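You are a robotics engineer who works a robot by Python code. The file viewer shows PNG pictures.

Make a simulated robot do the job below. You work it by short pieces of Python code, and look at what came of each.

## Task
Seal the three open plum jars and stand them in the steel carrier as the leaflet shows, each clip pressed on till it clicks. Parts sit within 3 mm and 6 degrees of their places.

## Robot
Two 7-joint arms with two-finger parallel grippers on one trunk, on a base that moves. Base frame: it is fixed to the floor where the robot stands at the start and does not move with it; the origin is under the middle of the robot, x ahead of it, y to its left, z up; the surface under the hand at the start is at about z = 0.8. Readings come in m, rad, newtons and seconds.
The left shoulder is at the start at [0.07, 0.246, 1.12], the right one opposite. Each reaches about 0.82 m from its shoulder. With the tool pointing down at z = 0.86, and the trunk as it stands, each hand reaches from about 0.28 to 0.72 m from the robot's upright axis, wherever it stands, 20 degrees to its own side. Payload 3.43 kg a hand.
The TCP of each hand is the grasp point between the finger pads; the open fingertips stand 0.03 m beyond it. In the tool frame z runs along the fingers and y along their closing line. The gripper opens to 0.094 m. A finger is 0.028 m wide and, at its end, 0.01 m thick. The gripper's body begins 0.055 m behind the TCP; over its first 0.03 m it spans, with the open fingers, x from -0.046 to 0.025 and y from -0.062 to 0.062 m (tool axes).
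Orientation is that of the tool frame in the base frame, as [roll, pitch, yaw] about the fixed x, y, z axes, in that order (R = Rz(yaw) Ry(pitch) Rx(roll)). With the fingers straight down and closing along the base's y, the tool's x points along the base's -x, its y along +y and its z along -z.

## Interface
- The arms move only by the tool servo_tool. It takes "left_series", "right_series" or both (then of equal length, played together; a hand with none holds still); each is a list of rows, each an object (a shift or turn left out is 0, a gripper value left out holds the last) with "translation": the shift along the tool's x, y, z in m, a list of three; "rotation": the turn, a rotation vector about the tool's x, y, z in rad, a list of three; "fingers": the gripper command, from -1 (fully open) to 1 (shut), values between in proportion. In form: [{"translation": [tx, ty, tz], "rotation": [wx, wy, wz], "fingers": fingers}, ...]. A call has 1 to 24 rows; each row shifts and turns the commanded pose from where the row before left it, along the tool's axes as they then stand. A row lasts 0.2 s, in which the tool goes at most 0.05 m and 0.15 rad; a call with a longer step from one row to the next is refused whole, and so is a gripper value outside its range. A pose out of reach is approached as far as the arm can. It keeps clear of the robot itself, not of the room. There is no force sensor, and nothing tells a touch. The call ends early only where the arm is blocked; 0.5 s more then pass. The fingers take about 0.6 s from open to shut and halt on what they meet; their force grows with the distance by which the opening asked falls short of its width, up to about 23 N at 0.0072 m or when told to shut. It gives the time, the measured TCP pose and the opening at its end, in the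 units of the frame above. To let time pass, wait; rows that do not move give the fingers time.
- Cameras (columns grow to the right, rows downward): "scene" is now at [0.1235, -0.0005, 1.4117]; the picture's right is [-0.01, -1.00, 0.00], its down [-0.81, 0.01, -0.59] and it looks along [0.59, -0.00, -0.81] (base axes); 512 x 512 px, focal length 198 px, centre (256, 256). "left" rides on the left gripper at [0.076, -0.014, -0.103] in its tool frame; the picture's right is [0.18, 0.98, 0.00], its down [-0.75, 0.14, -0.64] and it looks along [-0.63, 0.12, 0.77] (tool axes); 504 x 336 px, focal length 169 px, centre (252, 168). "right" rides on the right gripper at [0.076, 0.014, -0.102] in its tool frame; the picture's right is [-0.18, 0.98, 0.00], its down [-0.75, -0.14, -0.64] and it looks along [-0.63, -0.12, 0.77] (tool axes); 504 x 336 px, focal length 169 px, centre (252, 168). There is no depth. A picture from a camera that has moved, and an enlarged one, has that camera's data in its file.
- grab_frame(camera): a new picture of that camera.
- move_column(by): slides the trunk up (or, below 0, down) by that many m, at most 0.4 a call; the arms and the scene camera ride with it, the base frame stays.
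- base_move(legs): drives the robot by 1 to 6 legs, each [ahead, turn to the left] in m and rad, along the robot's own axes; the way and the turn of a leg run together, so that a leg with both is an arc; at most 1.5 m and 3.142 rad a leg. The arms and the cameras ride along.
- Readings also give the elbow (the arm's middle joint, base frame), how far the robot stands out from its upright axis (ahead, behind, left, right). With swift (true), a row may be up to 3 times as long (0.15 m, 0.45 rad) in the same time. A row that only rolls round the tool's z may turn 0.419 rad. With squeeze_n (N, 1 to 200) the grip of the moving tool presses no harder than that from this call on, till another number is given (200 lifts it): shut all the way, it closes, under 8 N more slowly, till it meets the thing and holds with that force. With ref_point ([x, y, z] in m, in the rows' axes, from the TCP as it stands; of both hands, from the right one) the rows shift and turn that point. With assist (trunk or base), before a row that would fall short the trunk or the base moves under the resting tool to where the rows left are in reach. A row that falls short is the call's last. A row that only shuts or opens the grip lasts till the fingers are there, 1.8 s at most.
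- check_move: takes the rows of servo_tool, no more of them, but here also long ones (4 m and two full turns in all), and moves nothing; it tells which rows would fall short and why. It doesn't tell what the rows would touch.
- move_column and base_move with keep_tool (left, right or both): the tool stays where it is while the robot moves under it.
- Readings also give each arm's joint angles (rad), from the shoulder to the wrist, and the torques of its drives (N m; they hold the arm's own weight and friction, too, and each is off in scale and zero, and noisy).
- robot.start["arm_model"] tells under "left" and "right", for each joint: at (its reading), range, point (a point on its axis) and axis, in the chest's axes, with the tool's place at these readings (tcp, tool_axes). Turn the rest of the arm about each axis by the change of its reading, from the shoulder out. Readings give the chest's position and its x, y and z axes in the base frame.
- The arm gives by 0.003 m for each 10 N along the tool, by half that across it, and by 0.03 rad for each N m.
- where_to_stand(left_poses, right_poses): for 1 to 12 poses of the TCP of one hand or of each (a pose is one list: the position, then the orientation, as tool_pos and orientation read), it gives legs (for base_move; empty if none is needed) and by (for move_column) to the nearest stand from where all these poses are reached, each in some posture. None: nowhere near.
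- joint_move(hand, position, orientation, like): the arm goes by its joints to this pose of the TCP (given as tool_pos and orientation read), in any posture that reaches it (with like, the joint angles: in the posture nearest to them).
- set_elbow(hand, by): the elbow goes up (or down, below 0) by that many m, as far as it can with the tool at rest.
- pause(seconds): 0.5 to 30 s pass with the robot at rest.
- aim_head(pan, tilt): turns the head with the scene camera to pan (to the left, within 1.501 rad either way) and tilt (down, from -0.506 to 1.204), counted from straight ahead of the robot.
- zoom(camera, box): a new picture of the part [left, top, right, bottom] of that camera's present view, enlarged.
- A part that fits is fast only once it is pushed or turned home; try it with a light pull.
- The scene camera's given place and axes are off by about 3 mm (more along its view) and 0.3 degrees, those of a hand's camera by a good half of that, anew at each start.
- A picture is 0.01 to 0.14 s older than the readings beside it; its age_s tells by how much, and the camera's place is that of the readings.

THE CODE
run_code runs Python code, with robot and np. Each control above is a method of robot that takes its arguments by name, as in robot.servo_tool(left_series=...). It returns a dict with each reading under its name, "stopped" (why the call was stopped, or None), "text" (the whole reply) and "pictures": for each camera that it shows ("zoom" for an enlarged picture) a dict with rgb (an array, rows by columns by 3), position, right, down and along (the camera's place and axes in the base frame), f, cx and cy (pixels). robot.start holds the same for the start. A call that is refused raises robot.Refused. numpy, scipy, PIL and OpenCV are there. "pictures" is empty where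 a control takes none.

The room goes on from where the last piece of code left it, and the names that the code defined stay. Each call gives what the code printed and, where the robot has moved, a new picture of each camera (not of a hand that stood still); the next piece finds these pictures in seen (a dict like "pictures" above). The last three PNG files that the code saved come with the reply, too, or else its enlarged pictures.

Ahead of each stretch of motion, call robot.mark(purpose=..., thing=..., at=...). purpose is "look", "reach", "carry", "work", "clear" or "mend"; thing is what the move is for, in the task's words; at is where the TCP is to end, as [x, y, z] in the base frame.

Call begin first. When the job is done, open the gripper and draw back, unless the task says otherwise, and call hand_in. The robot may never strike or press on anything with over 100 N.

Request:
begin()

```text
The code runs in /workdir/runs/start0.
time_s: 0.0
left_tool_pos: [0.4411, 0.2114, 1.0975]
left_orientation: [-3.141, 0.003, -3.141]
left_opening: 0.094
left_joint angles: [2.96, 0.387, 0.344, 1.922, -0.045, -1.428, 0.88]
left_joint torques: [9.66, -1.32, 3.42, -6.16, -0.04, -0.02, 0.1]
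left_elbow: [0.1461, 0.3474, 1.3835]
right_tool_pos: [0.3462, -0.0913, 1.0464]
right_orientation: [-3.141, 0.0, -3.141]
right_opening: 0.094
right_joint angles: [2.96, 0.274, 0.66, 2.201, -0.072, -1.171, 1.176]
right_joint torques: [10.39, 2.47, 3.55, -8.64, 0.13, 0.17, -0.1]
right_elbow: [0.145, -0.3067, 1.3961]
trunk travel left (down, up): [-0.7, 0.14]
robot x, y, heading: [-0.0013, -0.0021, 0.004]
stands out: [0.5, 0.272, 0.417, 0.377]
chest position: [0.0002, 0.0001, 1.1188]
chest axes: [[1.0, 0.0, -0.0001], [0.0, 1.0, 0.0], [0.0001, 0.0, 1.0]]
head pan, tilt: [-0.007, 0.937]
at 0 s; pictures: scene, right, left
```

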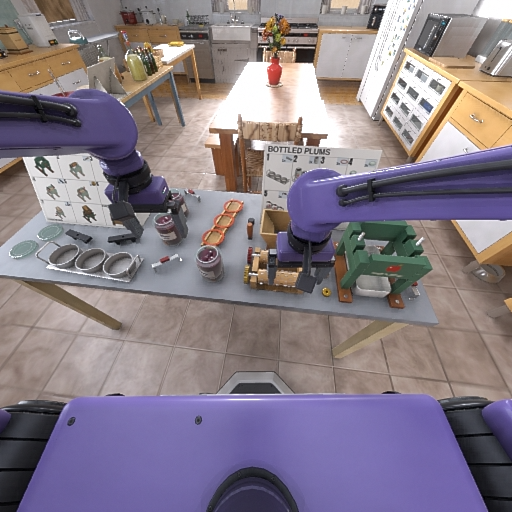

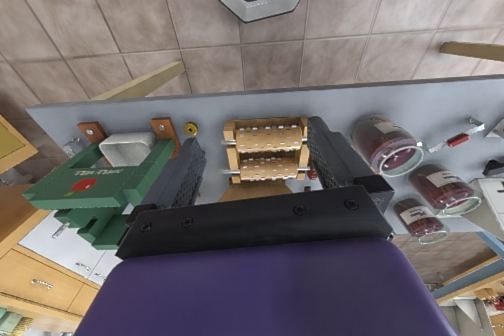

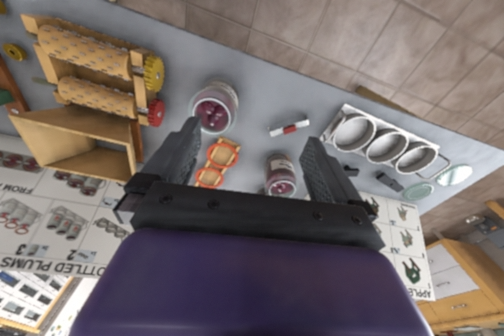

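```python
from PIL import Image
def sv(name,pic): Image.fromarray(pic['rgb'].astype('uint8')).save(name)
r=robot.zoom(camera='scene',box=[255,135,390,225]); sv('z1.png',r['pictures']['zoom'])
r=robot.zoom(camera='scene',box=[0,180,150,310]); sv('z2.png',r['pictures']['zoom'])
r=robot.zoom(camera='scene',box=[130,170,280,300]); sv('z3.png',r['pictures']['zoom'])
print(r['text'])
print(robot.start['arm_model'])
```

```text
3.41 times; it has an f, cx and cy of its own
{'left': {'at': [2.96008, 0.38659, 0.344, 1.92196, -0.04573, -1.42838, 0.87982], 'range': [[-1.15192, 2.96706], [-0.40143, 2.56563], [-2.56563, 2.56563], [0.03491, 2.51327], [-2.86234, 2.86234], [-2.86234, 2.86234], [-3.00197, 3.00197]], 'point': [[0.0699, 0.177, 0.0001], [0.0699, 0.2462, 0.0001], [0.0844, 0.279, 0.0792], [0.1464, 0.3461, 0.2625], [0.25, 0.3082, 0.2494], [0.4396, 0.212, 0.1686], [0.4396, 0.212, 0.1136]], 'axis': [[0.0, -1.0, 0.0], [-0.9836, 0.0, 0.1804], [-0.1671, -0.377, -0.911], [0.2676, 0.8719, -0.41], [-0.8336, 0.423, 0.3554], [-0.6675, -0.5525, 0.4992], [-0.0014, 0.0, 1.0]], 'slides': [False, False, False, False, False, False, False], 'tcp': [0.4398, 0.212, -0.0214], 'tool_axes': [[-1.0, -0.0009, -0.0014], [-0.0009, 1.0, 0.0], [0.0014, 0.0, -1.0]]}, 'right': {'at': [2.96008, 0.27419, 0.65886, 2.20051, -0.07156, -1.17181, 1.1767], 'range': [[-1.15192, 2.96706], [-0.40143, 2.56563], [-2.56563, 2.56563], [0.03491, 2.51327], [-2.86234, 2.86234], [-2.86234, 2.86234], [-3.00197, 3.00197]], 'point': [[0.0699, -0.1771, 0.0001], [0.0699, -0.2463, 0.0001], [0.085, -0.2699, 0.0823], [0.1441, -0.3073, 0.2748], [0.2213, -0.2354, 0.24], [0.3465, -0.0908, 0.1169], [0.3465, -0.0908, 0.0619]], 'axis': [[0.0, -1.0, 0.0], [0.9836, 0.0, -0.1804], [0.1737, -0.2709, 0.9468], [-0.5636, 0.7611, 0.3211], [0.5505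, 0.6359, -0.541], [0.8002, -0.3314, -0.4998], [0.0006, 0.0002, -1.0]], 'slides': [False, False, False, False, False, False, False], 'tcp': [0.3466, -0.0908, -0.0731], 'tool_axes': [[-1.0, -0.0012, -0.0006], [-0.0012, 1.0, 0.0002], [0.0006, 0.0002, -1.0]]}}
at 0 s; pictures: z1.png, z2.png, z3.png
```

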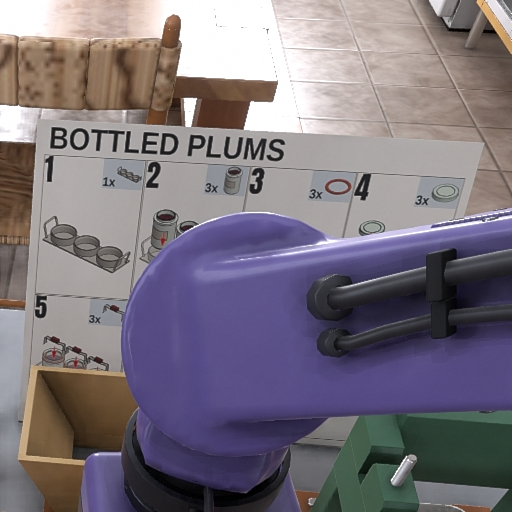

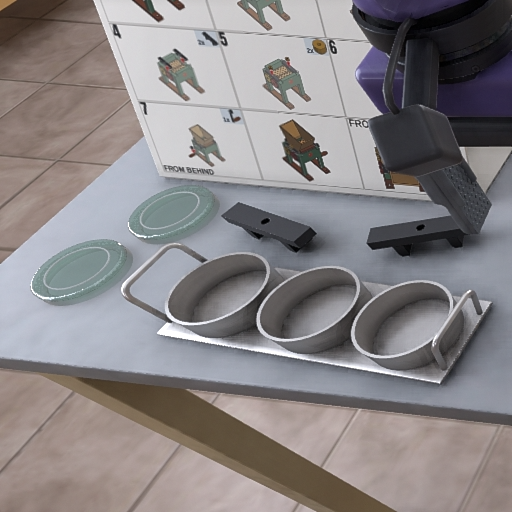

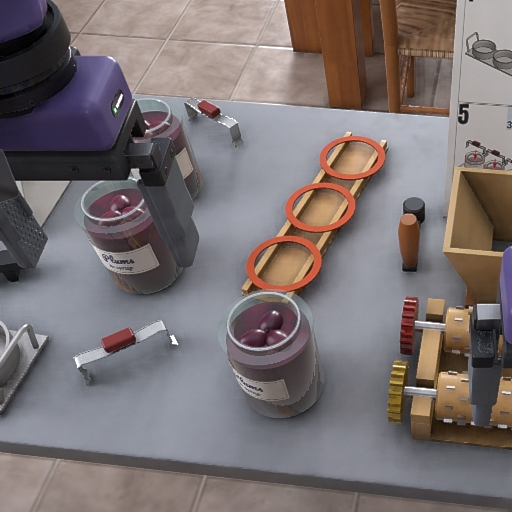

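```python
r=robot.zoom(camera='left',box=[0,140,150,290]); im=Image.fromarray(r['pictures']['zoom']['rgb']).rotate(180); im.save('z1.png'); print(im.size)
r=robot.zoom(camera='left',box=[320,90,504,230]); im=Image.fromarray(r['pictures']['zoom']['rgb']).rotate(180); im.save('z2.png')
r=robot.zoom(camera='scene',box=[360,200,460,330]); sv('z3.png',r['pictures']['zoom'])
```

```text
(504, 336)
at 0 s; pictures: z1.png, z2.png, z3.png
```

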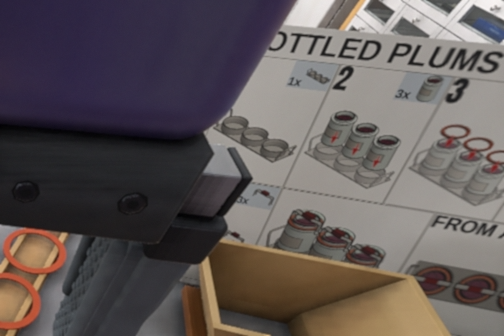

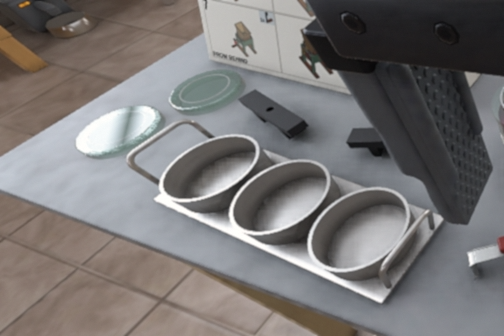

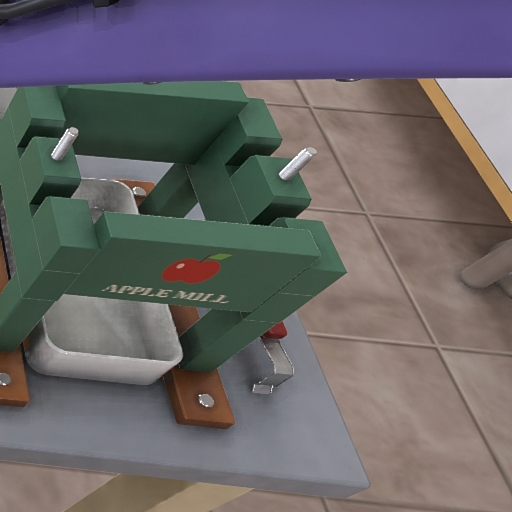

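```python
r=robot.zoom(camera='right',box=[0,90,200,260]); im=Image.fromarray(r['pictures']['zoom']['rgb']).rotate(180); im.save('z1.png'); print(im.size)
r=robot.zoom(camera='right',box=[320,90,504,260]); im=Image.fromarray(r['pictures']['zoom']['rgb']).rotate(180); im.save('z2.png')
r=robot.zoom(camera='scene',box=[230,190,370,330]); sv('z3.png',r['pictures']['zoom'])
print(robot.start.keys())
for k,v in robot.start['pictures'].items(): print(k,{a:b for a,b in v.items() if a!='rgb'})
```

```text
(504, 336)
dict_keys(['stopped', 'text', 'time_s', 'left_tool_pos', 'left_orientation', 'left_opening', 'left_joint angles', 'left_joint torques', 'left_elbow', 'right_tool_pos', 'right_orientation', 'right_opening', 'right_joint angles', 'right_joint torques', 'right_elbow', 'trunk travel left (down, up)', 'robot x, y, heading', 'stands out', 'chest position', 'chest axes', 'head pan, tilt', 'pictures', 'arm_model'])
scene {'position': array([ 1.2350e-01, -5.0000e-04,  1.4117e+00]), 'right': array([-0.0073, -1.    ,  0.    ]), 'down': array([-0.8064,  0.0059, -0.5913]), 'along': array([ 0.5913, -0.0043, -0.8064]), 'f': 198.2, 'cx': 256.0, 'cy': 256.0, 'age_s': 0.023}
right {'position': array([ 0.2705, -0.0764,  1.1476]), 'right': array([1.840e-01, 9.829e-01, 3.000e-04]), 'down': array([ 0.7532, -0.1411,  0.6425]), 'along': array([ 0.6316, -0.118 , -0.7663]), 'f': 169.1, 'cx': 252.0, 'cy': 168.0, 'age_s': 0.018}
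left {'position': array([0.3636, 0.1976, 1.2004]), 'right': array([-1.871e-01,  9.823e-01, -8.000e-04]), 'down': array([0.7519, 0.1438, 0.6434]), 'along': array([ 0.6322,  0.1198, -0.7655]), 'f': 169.1, 'cx': 252.0, 'cy': 168.0, 'age_s': 0.024}
at 0 s; pictures: z1.png, z2.png, z3.png
```

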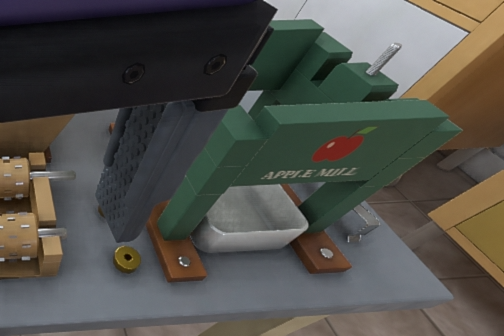

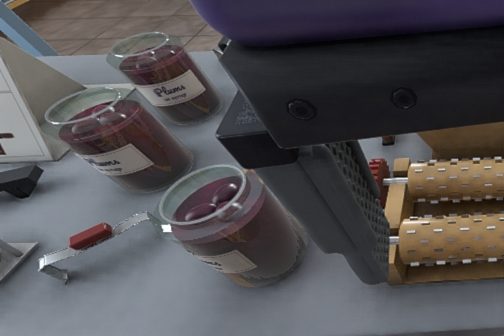

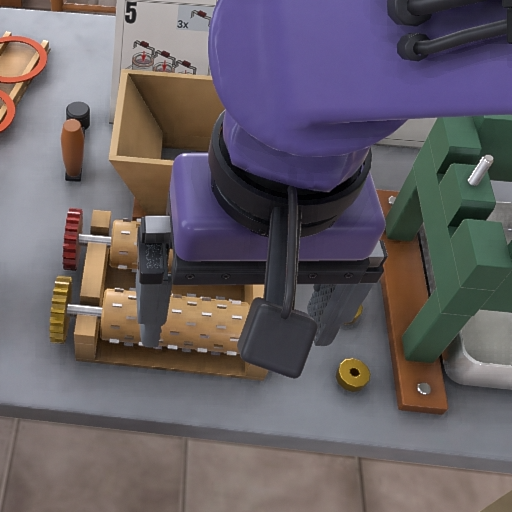

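```python
import cv2
from scipy.spatial.transform import Rotation as Ro, Slerp
np.set_printoptions(precision=4,suppress=True,linewidth=160)
def ray(p,u,v):
    d=np.array(p['along'])+np.array(p['right'])*(u-p['cx'])/p['f']+np.array(p['down'])*(v-p['cy'])/p['f']
    return np.array(p['position']),d/np.linalg.norm(d)
def onz(p,u,v,z):
    o,d=ray(p,u,v); return o+d*(z-o[2])/d[2]
def proj(p,X):
    X=np.asarray(X,float)-np.array(p['position']); M=np.array([p['right'],p['down'],p['along']]); c=X@M.T
    return np.stack([p['cx']+p['f']*c[...,0]/c[...,2],p['cy']+p['f']*c[...,1]/c[...,2]],-1)
def tri(*obs):
    A=np.zeros((3,3));b=np.zeros(3);L=[]
    for p,u,v in obs:
        o,d=ray(p,u,v);P=np.eye(3)-np.outer(d,d);A+=P;b+=P@o;L.append((P,o))
    X=np.linalg.solve(A,b);return X,[round(float(np.linalg.norm(P@(X-o))),4) for P,o in L]
def Z(cam,box,name=None):
    p=robot.zoom(camera=cam,box=[int(round(b)) for b in box])['pictures']['zoom']
    if name: sv(name,p)
    return p
a=Z('scene',[360,200,460,330]); b=Z('right',[0,90,200,260])
print('bolt',tri((a,313,152),(b,503-398,335-46)))
print('foot screw',tri((a,206,401),(b,503-326,335-253)))
print('foot screw',tri((a,3,379),(b,503-184,335-261)))
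print('table corner',tri((a,369,486),(b,503-451,335-296)))
print('clip end',tri((a,263,388),(b,503-354,335-238)))
S0=robot.start['pictures']
for n,(u,v) in dict(j1=(210,275),j2=(170,238),j3=(180,220),c1=(167,262),c2=(190,195),r1=(213,237),r3=(233,207),l1=(24,249),l2=(50,232),carr=(92,267)).items(): print(n,onz(S0['scene'],u,v,0.8))
```

```text
bolt (array([ 0.4831, -0.4695,  0.9978]), [0.0002, 0.0002])
foot screw (array([ 0.3763, -0.4523,  0.8172]), [0.0008, 0.0008])
foot screw (array([ 0.393 , -0.2897,  0.8253]), [0.0009, 0.0009])
table corner (array([ 0.3143, -0.5658,  0.7966]), [0.0013, 0.0013])
clip end (array([ 0.3911, -0.5122,  0.8066]), [0.0001, 0.0001])
j1 [0.489  0.1613 0.8   ]
j2 [0.6661 0.3482 0.8   ]
j3 [0.7716 0.3304 0.8   ]
c1 [0.5466 0.3297 0.8   ]
c2 [0.9483 0.3197 0.8   ]
r1 [0.6703 0.1725 0.8   ]
r3 [0.8568 0.1017 0.8   ]
l1 [0.6128 0.9075 0.8   ]
l2 [0.7033 0.8606 0.8   ]
carr [0.5263 0.5997 0.8   ]
at 0 s; pictures: 011_zoom.png, 012_zoom.png
```

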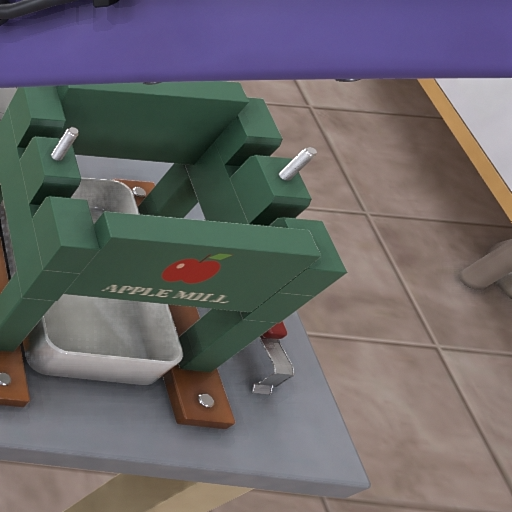

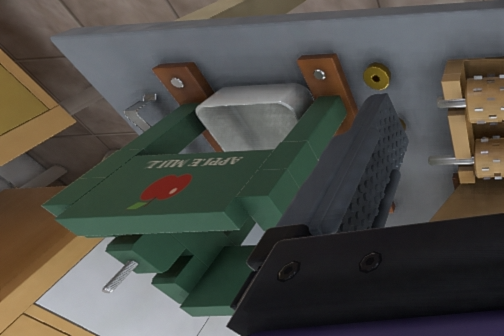

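```python
ST=dict(robot.start)
def upd(r):
    for k,v in r.items():
        if k not in('pictures',): ST[k]=v
    return r
def Rm(rpy): return Ro.from_euler('xyz',rpy).as_matrix()
def rpy(R): return Ro.from_matrix(R).as_euler('xyz')
def Rz(a): return Ro.from_euler('z',a).as_matrix()
RD=np.diag([-1.,1,-1])
def down(yaw_deg): return Rz(np.radians(yaw_deg))@RD
def pose(h): return np.array(ST[h+'_tool_pos'],float),Rm(ST[h+'_orientation'])
def fcmd(w): return float(np.clip(1-2*w/0.094,-1,1))
def sample(p0,R0,wps,step=0.04,rstep=0.13,blend=0.04,n=None,ease=True):
    # wps: list of (pos,R); returns list of poses, and the fractional waypoint index of each
    P=[np.array(p0,float)]+[np.array(w[0],float) for w in wps]; Rs=[R0]
    for w in wps: Rs.append(Rs[-1] if w[1] is None else w[1])
    L=[max(np.linalg.norm(P[i+1]-P[i]),Ro.from_matrix(Rs[i].T@Rs[i+1]).magnitude()*step/rstep,1e-6) for i in range(len(wps))]
    S=np.r_[0,np.cumsum(L)]; sl=Slerp(S,Ro.from_matrix(np.array(Rs))); P=np.array(P)
    lin=lambda s:np.array([np.interp(s,S,P[:,k]) for k in range(3)])
    def at(s):
        for i in range(1,len(S)-1):
            b=min(blend,L[i-1]/2,L[i]/2)
            if abs(s-S[i])<b:
                t=(s-S[i]+b)/(2*b); return (1-t)**2*lin(S[i]-b)+2*t*(1-t)*P[i]+t*t*lin(S[i]+b)
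        return lin(s)
    if n is None: n=max(1,int(np.ceil(S[-1]/step+(1.0 if ease else 0)-1e-9)))
    w=np.ones(n)
    if ease and n>2: w[0]=.55;w[-1]=.45
    ss=np.minimum(np.cumsum(w)/w.sum()*S[-1],S[-1])
    return [(at(s),sl(s).as_matrix()) for s in ss],[float(np.interp(s,S,np.arange(len(S)))) for s in ss]
def rows_of(p0,R0,poses,fing=None):
    rows=[];p,R=p0,R0
    for i,(q,Q) in enumerate(poses):
        row={'translation':(R.T@(q-p)).tolist(),'rotation':Ro.from_matrix(R.T@Q).as_rotvec().tolist()}
        if fing is not None and fing[i] is not None: row['fingers']=float(fing[i])
        rows.append(row);p,R=q,Q
    return rows
def plan(h,wps,f=None,f_from=0.0,**k):
    p0,R0=pose(h); ps,idx=sample(p0,R0,wps,**k)
    fg=None if f is None else [f if x>=f_from else None for x in idx]
    return rows_of(p0,R0,ps,fg)
def show(hs=('left','right')):
    for h in hs: print(h,np.array(ST[h+'_tool_pos']),np.degrees(ST[h+'_orientation']).round(1),'open',ST[h+'_opening'],'q',np.array(ST[h+'_joint angles']).round(2),'elb',np.array(ST[h+'_elbow']).round(2))
    print('t',ST['time_s'],'base',ST['robot x, y, heading'],'chest',ST['chest position'],'stopped',ST['stopped'])
def run(L=None,R=None,**k):
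    n=max(len(L or []),len(R or []))
    if L: L=L+[{}]*(n-len(L))
    if R: R=R+[{}]*(n-len(R))
    for i in range(0,n,24):
        a={}
        if L:a['left_series']=L[i:i+24]
        if R:a['right_series']=R[i:i+24]
        r=upd(robot.servo_tool(**a,**k))
        if r['stopped']: print('STOP',r['text']);break
    return r
def go(h,wps,f=None,f_from=0.0,sq=None,assist=None,**k):
    rows=plan(h,wps,f,f_from,**k); e={}
    if sq: e['squeeze_n']=sq
    if assist: e['assist']=assist
    r=run(**{('L' if h=='left' else 'R'):rows},**e); show((h,)); return r
def chk(h,wps):
    p0,R0=pose(h); ps=[];R=R0
    for w in wps:
        R=R if w[1] is None else w[1]; ps.append((np.array(w[0],float),R))
    r=robot.check_move(**{h+'_series':rows_of(p0,R0,ps)}); print(r['text']); return r
chk('right',[([0.345,-0.16,1.12],None),([0.34,-0.52,1.12],None)])
robot.mark(purpose='look',thing='leaflet and third clip',at=[0.34,-0.52,1.12])
r=go('right',[([0.345,-0.18,1.12],None),([0.34,-0.52,1.12],RD)])
print(r['text'])
```

```text
right hand would fall short: row 2 (row 2: joint 1, 6 at its end (1 is at the shoulder); short by 0.139 m and 0.0 rad; another posture of the arm reaches the last pose; with assist the robot looks for a place from which the rows are in reach)
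right [ 0.3442 -0.3823  1.1205] [ 179.9    0.1 -180. ] open 0.094 q [ 2.98  1.55  0.76  2.12  0.09 -2.86  1.94] elb [ 0.1  -0.54  1.14]
t 2.5 base [-0.0013, -0.0021, 0.004] chest [0.0003, 0.0004, 1.1187] stopped None
time_s: 2.5
left_tool_pos: [0.4413, 0.2117, 1.0973]
left_orientation: [-3.141, 0.003, -3.141]
left_opening: 0.094
left_joint angles: [2.96, 0.387, 0.344, 1.922, -0.045, -1.428, 0.88]
left_joint torques: [9.83, -1.69, 3.53, -6.32, -0.06, -0.01, 0.09]
left_elbow: [0.1461, 0.3474, 1.3835]
right_tool_pos: [0.3442, -0.3823, 1.1205]
right_orientation: [3.14, 0.002, -3.141]
right_opening: 0.094
right_joint angles: [2.981, 1.546, 0.763, 2.115, 0.086, -2.857, 1.939]
right_joint torques: [8.16, -12.63, 9.17, -3.16, 0.24, 0.13, -0.04]
right_elbow: [0.0995, -0.5363, 1.1418]
right hand out of reach, approached as far as the arm can: row 9 (row 9: joint 1, 6 at its end (1 is at the shoulder); short by 0.007 m and 0.0 rad)
right joints allow a turn about the tool's z of: [1.047, -4.887]
trunk travel left (down, up): [-0.7, 0.14]
robot x, y, heading: [-0.0013, -0.0021, 0.004]
stands out: [0.5, 0.272, 0.417, 0.601]
chest position: [0.0003, 0.0004, 1.1187]
chest axes: [[1.0, 0.0, -0.0002], [0.0, 1.0, -0.0003], [0.0002, 0.0003, 1.0]]
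head pan, tilt: [-0.007, 0.937]
at 2 s; pictures: scene, right
```

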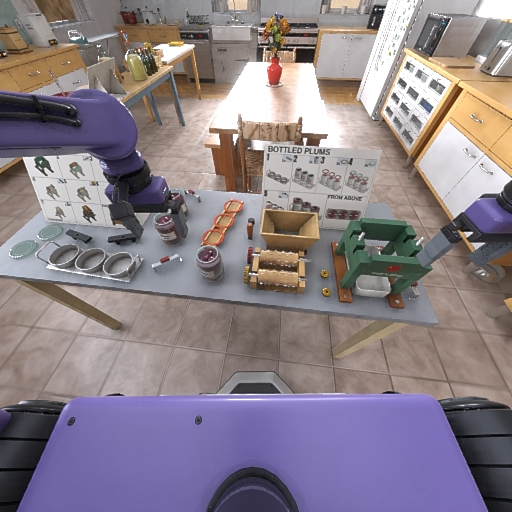

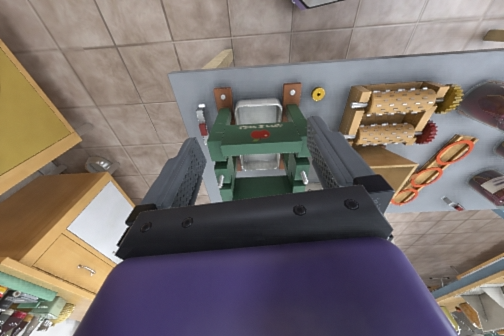

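```python
S1=dict(seen)
def big(p,name,s=2,rot=False):
    im=Image.fromarray(p['rgb'].astype('uint8')); im=im.resize((im.width*s,im.height*s),Image.LANCZOS)
    if rot: im=im.rotate(180)
    im.save(name)
big(Z('scene',[260,140,385,235]),'z1.png')
big(Z('scene',[260,150,330,220]),'z2.png')
big(Z('scene',[312,155,382,225]),'z3.png')
```

```text
at 2 s; pictures: z1.png, z2.png, z3.png
```

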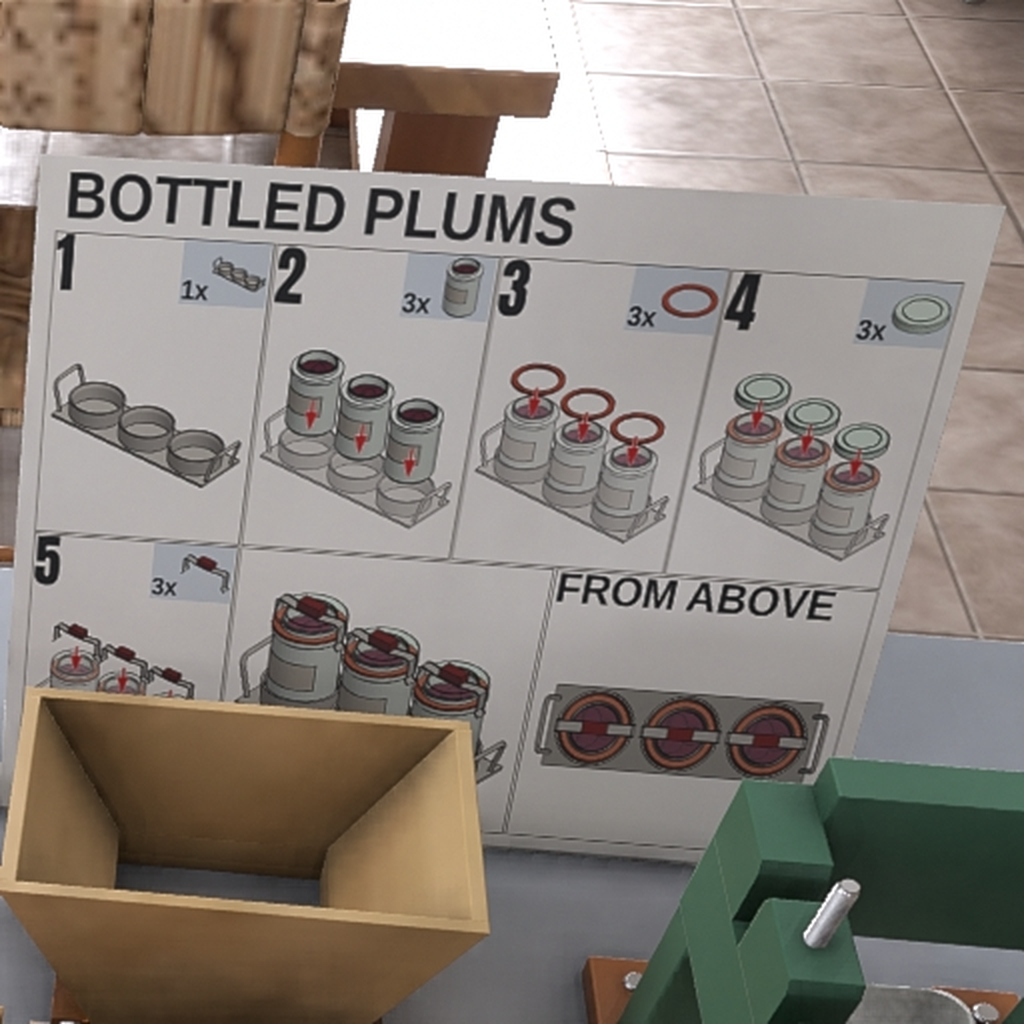

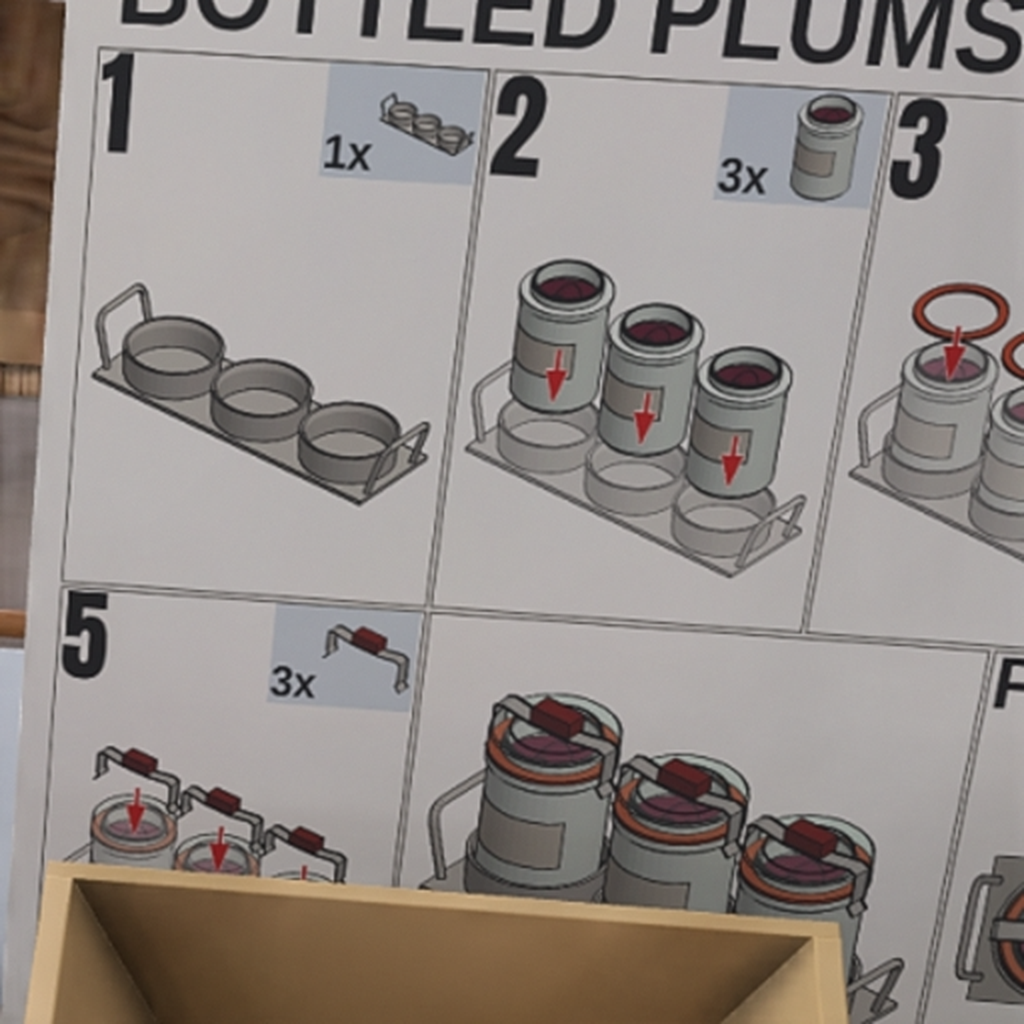

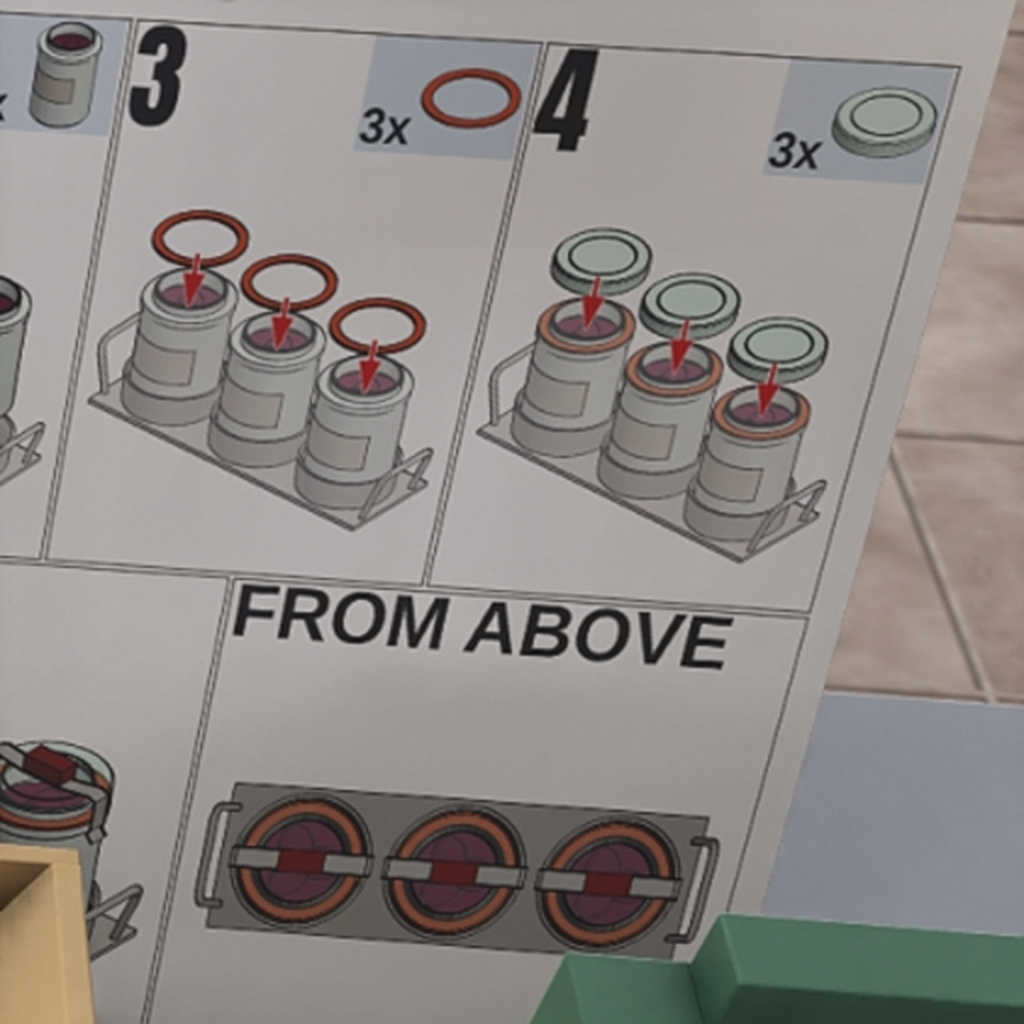

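```python
big(Z('scene',[320,195,440,315]),'z1.png')
big(Z('right',[150,60,350,220]),'z2.png',rot=True)
big(Z('right',[340,70,504,220]),'z3.png',rot=True)
```

```text
at 2 s; pictures: z1.png, z2.png, z3.png
```

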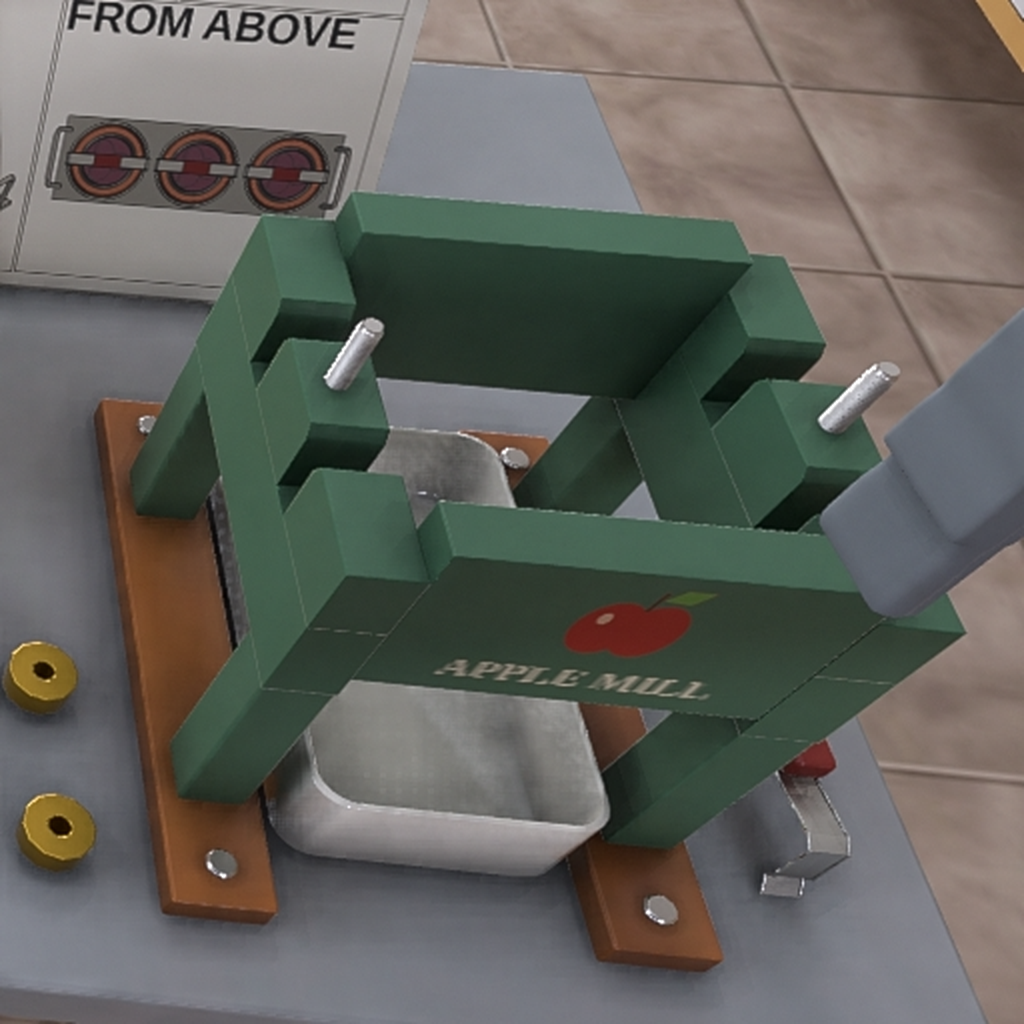

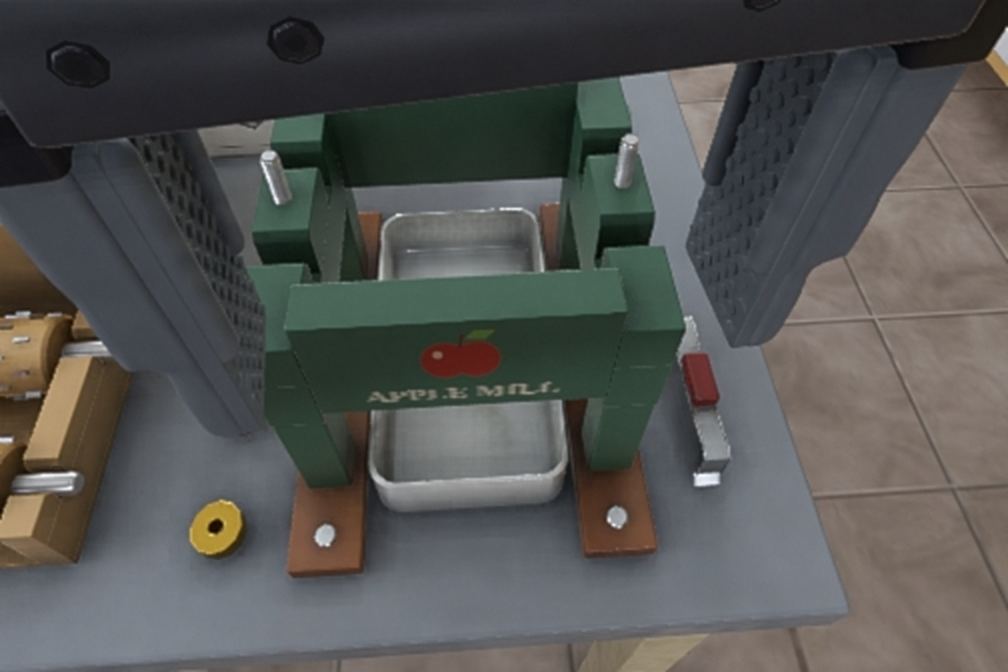

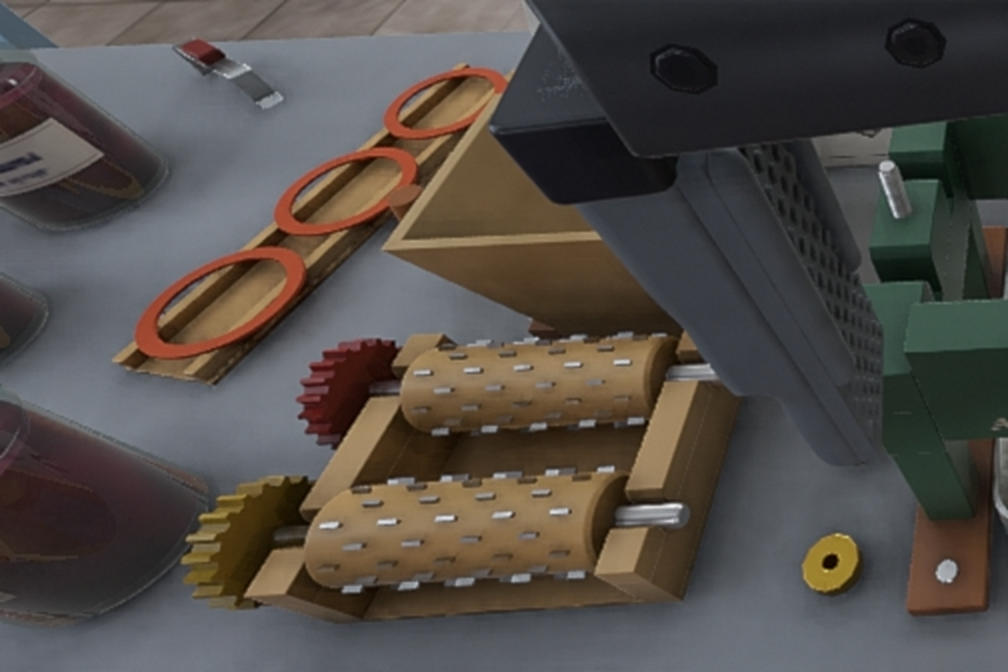

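```python
def ortho(p,x0,x1,y0,y1,z,res,grid=None):
    xs=np.arange(x1,x0,-res);ys=np.arange(y1,y0,-res)
    X,Y=np.meshgrid(xs,ys,indexing='ij');P=np.stack([X,Y,np.full_like(X,z)],-1)
    uv=proj(p,P).astype('float32')-0.5
    bad=((P-np.array(p['position']))@np.array(p['along']))<0.01; uv[bad]=-10
    im=cv2.remap(p['rgb'].astype('uint8'),uv[...,0],uv[...,1],cv2.INTER_CUBIC)
    if grid:
        ov=im.copy()
        for x in np.arange(np.ceil(x0/grid)*grid,x1,grid):
            r_=int(round((x1-x)/res)); cv2.line(ov,(0,r_),(im.shape[1],r_),(255,255,0),1); cv2.putText(im,'%.3g'%x,(2,r_-2),0,0.4,(255,255,0),1);cv2.putText(ov,'%.3g'%x,(2,r_-2),0,0.4,(255,255,0),1)
        for y in np.arange(np.ceil(y0/grid)*grid,y1,grid):
            c_=int(round((y1-y)/res)); cv2.line(ov,(c_,0),(c_,im.shape[0]),(255,255,0),1); cv2.putText(im,'%.3g'%round(y,4),(c_+2,12),0,0.4,(255,255,0),1);cv2.putText(ov,'%.3g'%round(y,4),(c_+2,12),0,0.4,(255,255,0),1)
        im=cv2.addWeighted(im,0.7,ov,0.3,0)
    return im
def save(n,a): Image.fromarray(a).save(n)
zs=Z('scene',[0,130,256,386]); zs2=Z('scene',[220,130,476,386])
a=ortho(zs,0.2,1.15,-0.7,1.15,0.8,0.0015,0.1); b=ortho(zs2,0.2,1.15,-0.7,1.15,0.8,0.0015,0.1)
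a[:,720:]=b[:,720:]; save('z1.png',a)
save('z2.png',np.vstack([ortho(S0['left'],0.2,1.15,-0.7,1.15,0.8,0.0015,0.1),ortho(S0['right'],0.2,1.15,-0.7,1.15,0.8,0.0015,0.1)]))
save('z3.png',ortho(S1['right'],0.2,1.15,-0.7,1.15,0.8,0.0015,0.1))
```

```text
at 2 s; pictures: z1.png, z2.png, z3.png
```

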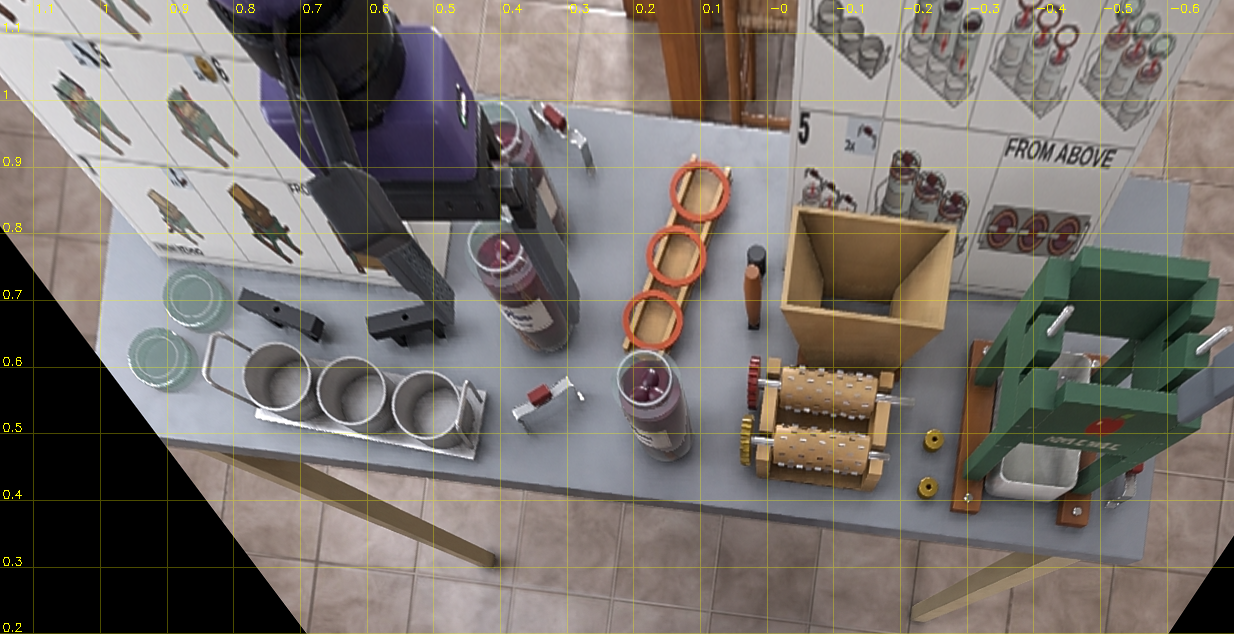

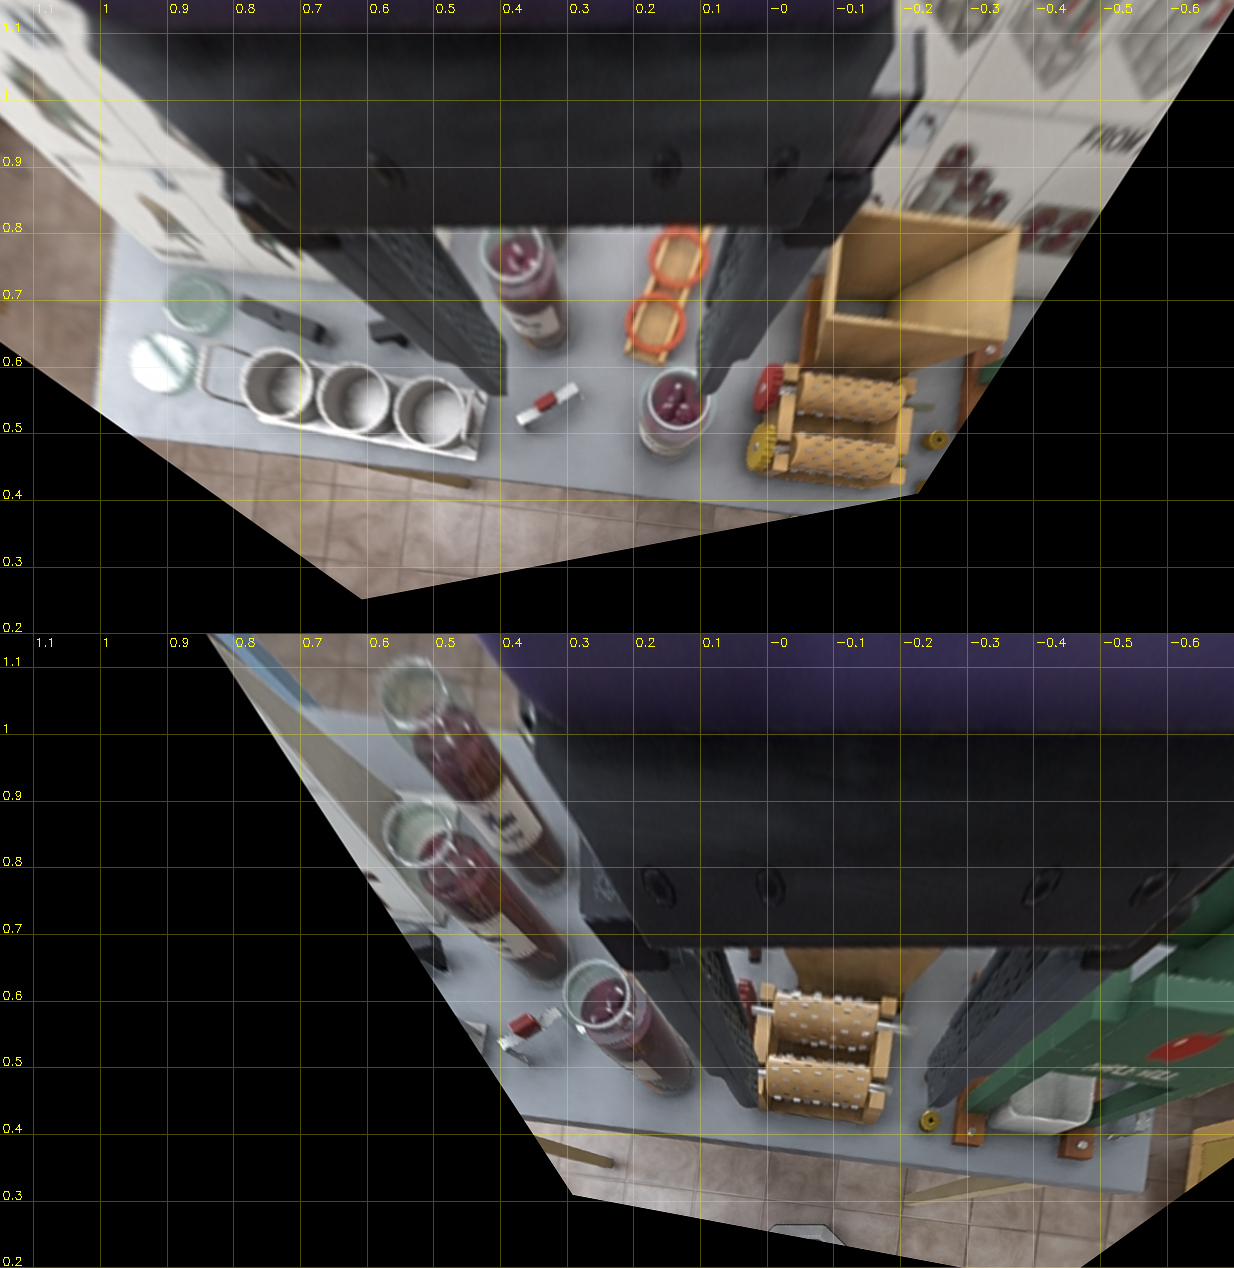

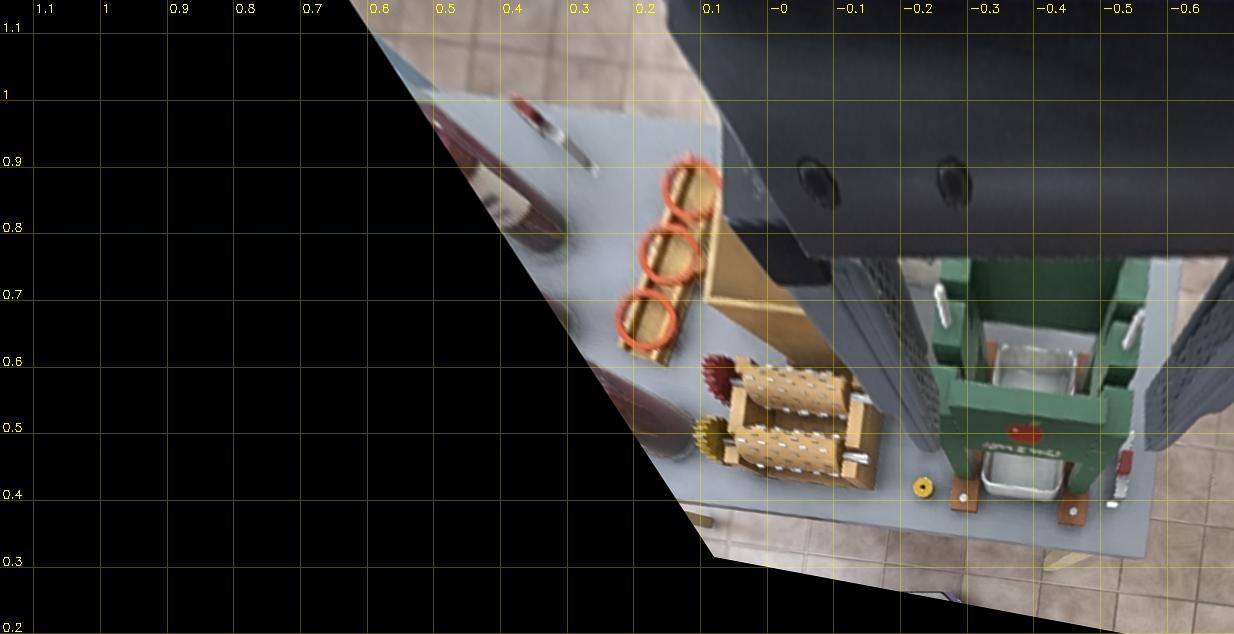

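```python
j1s=Z('scene',[188,240,232,284]); big(j1s,'z1.png')
j1l=Z('left',[173,78,257,134]); big(j1l,'z2.png')
p=Z('scene',[145,178,210,243]); big(p,'z3.png'); j23s=p
```

```text
at 2 s; pictures: z1.png, z2.png, z3.png
```

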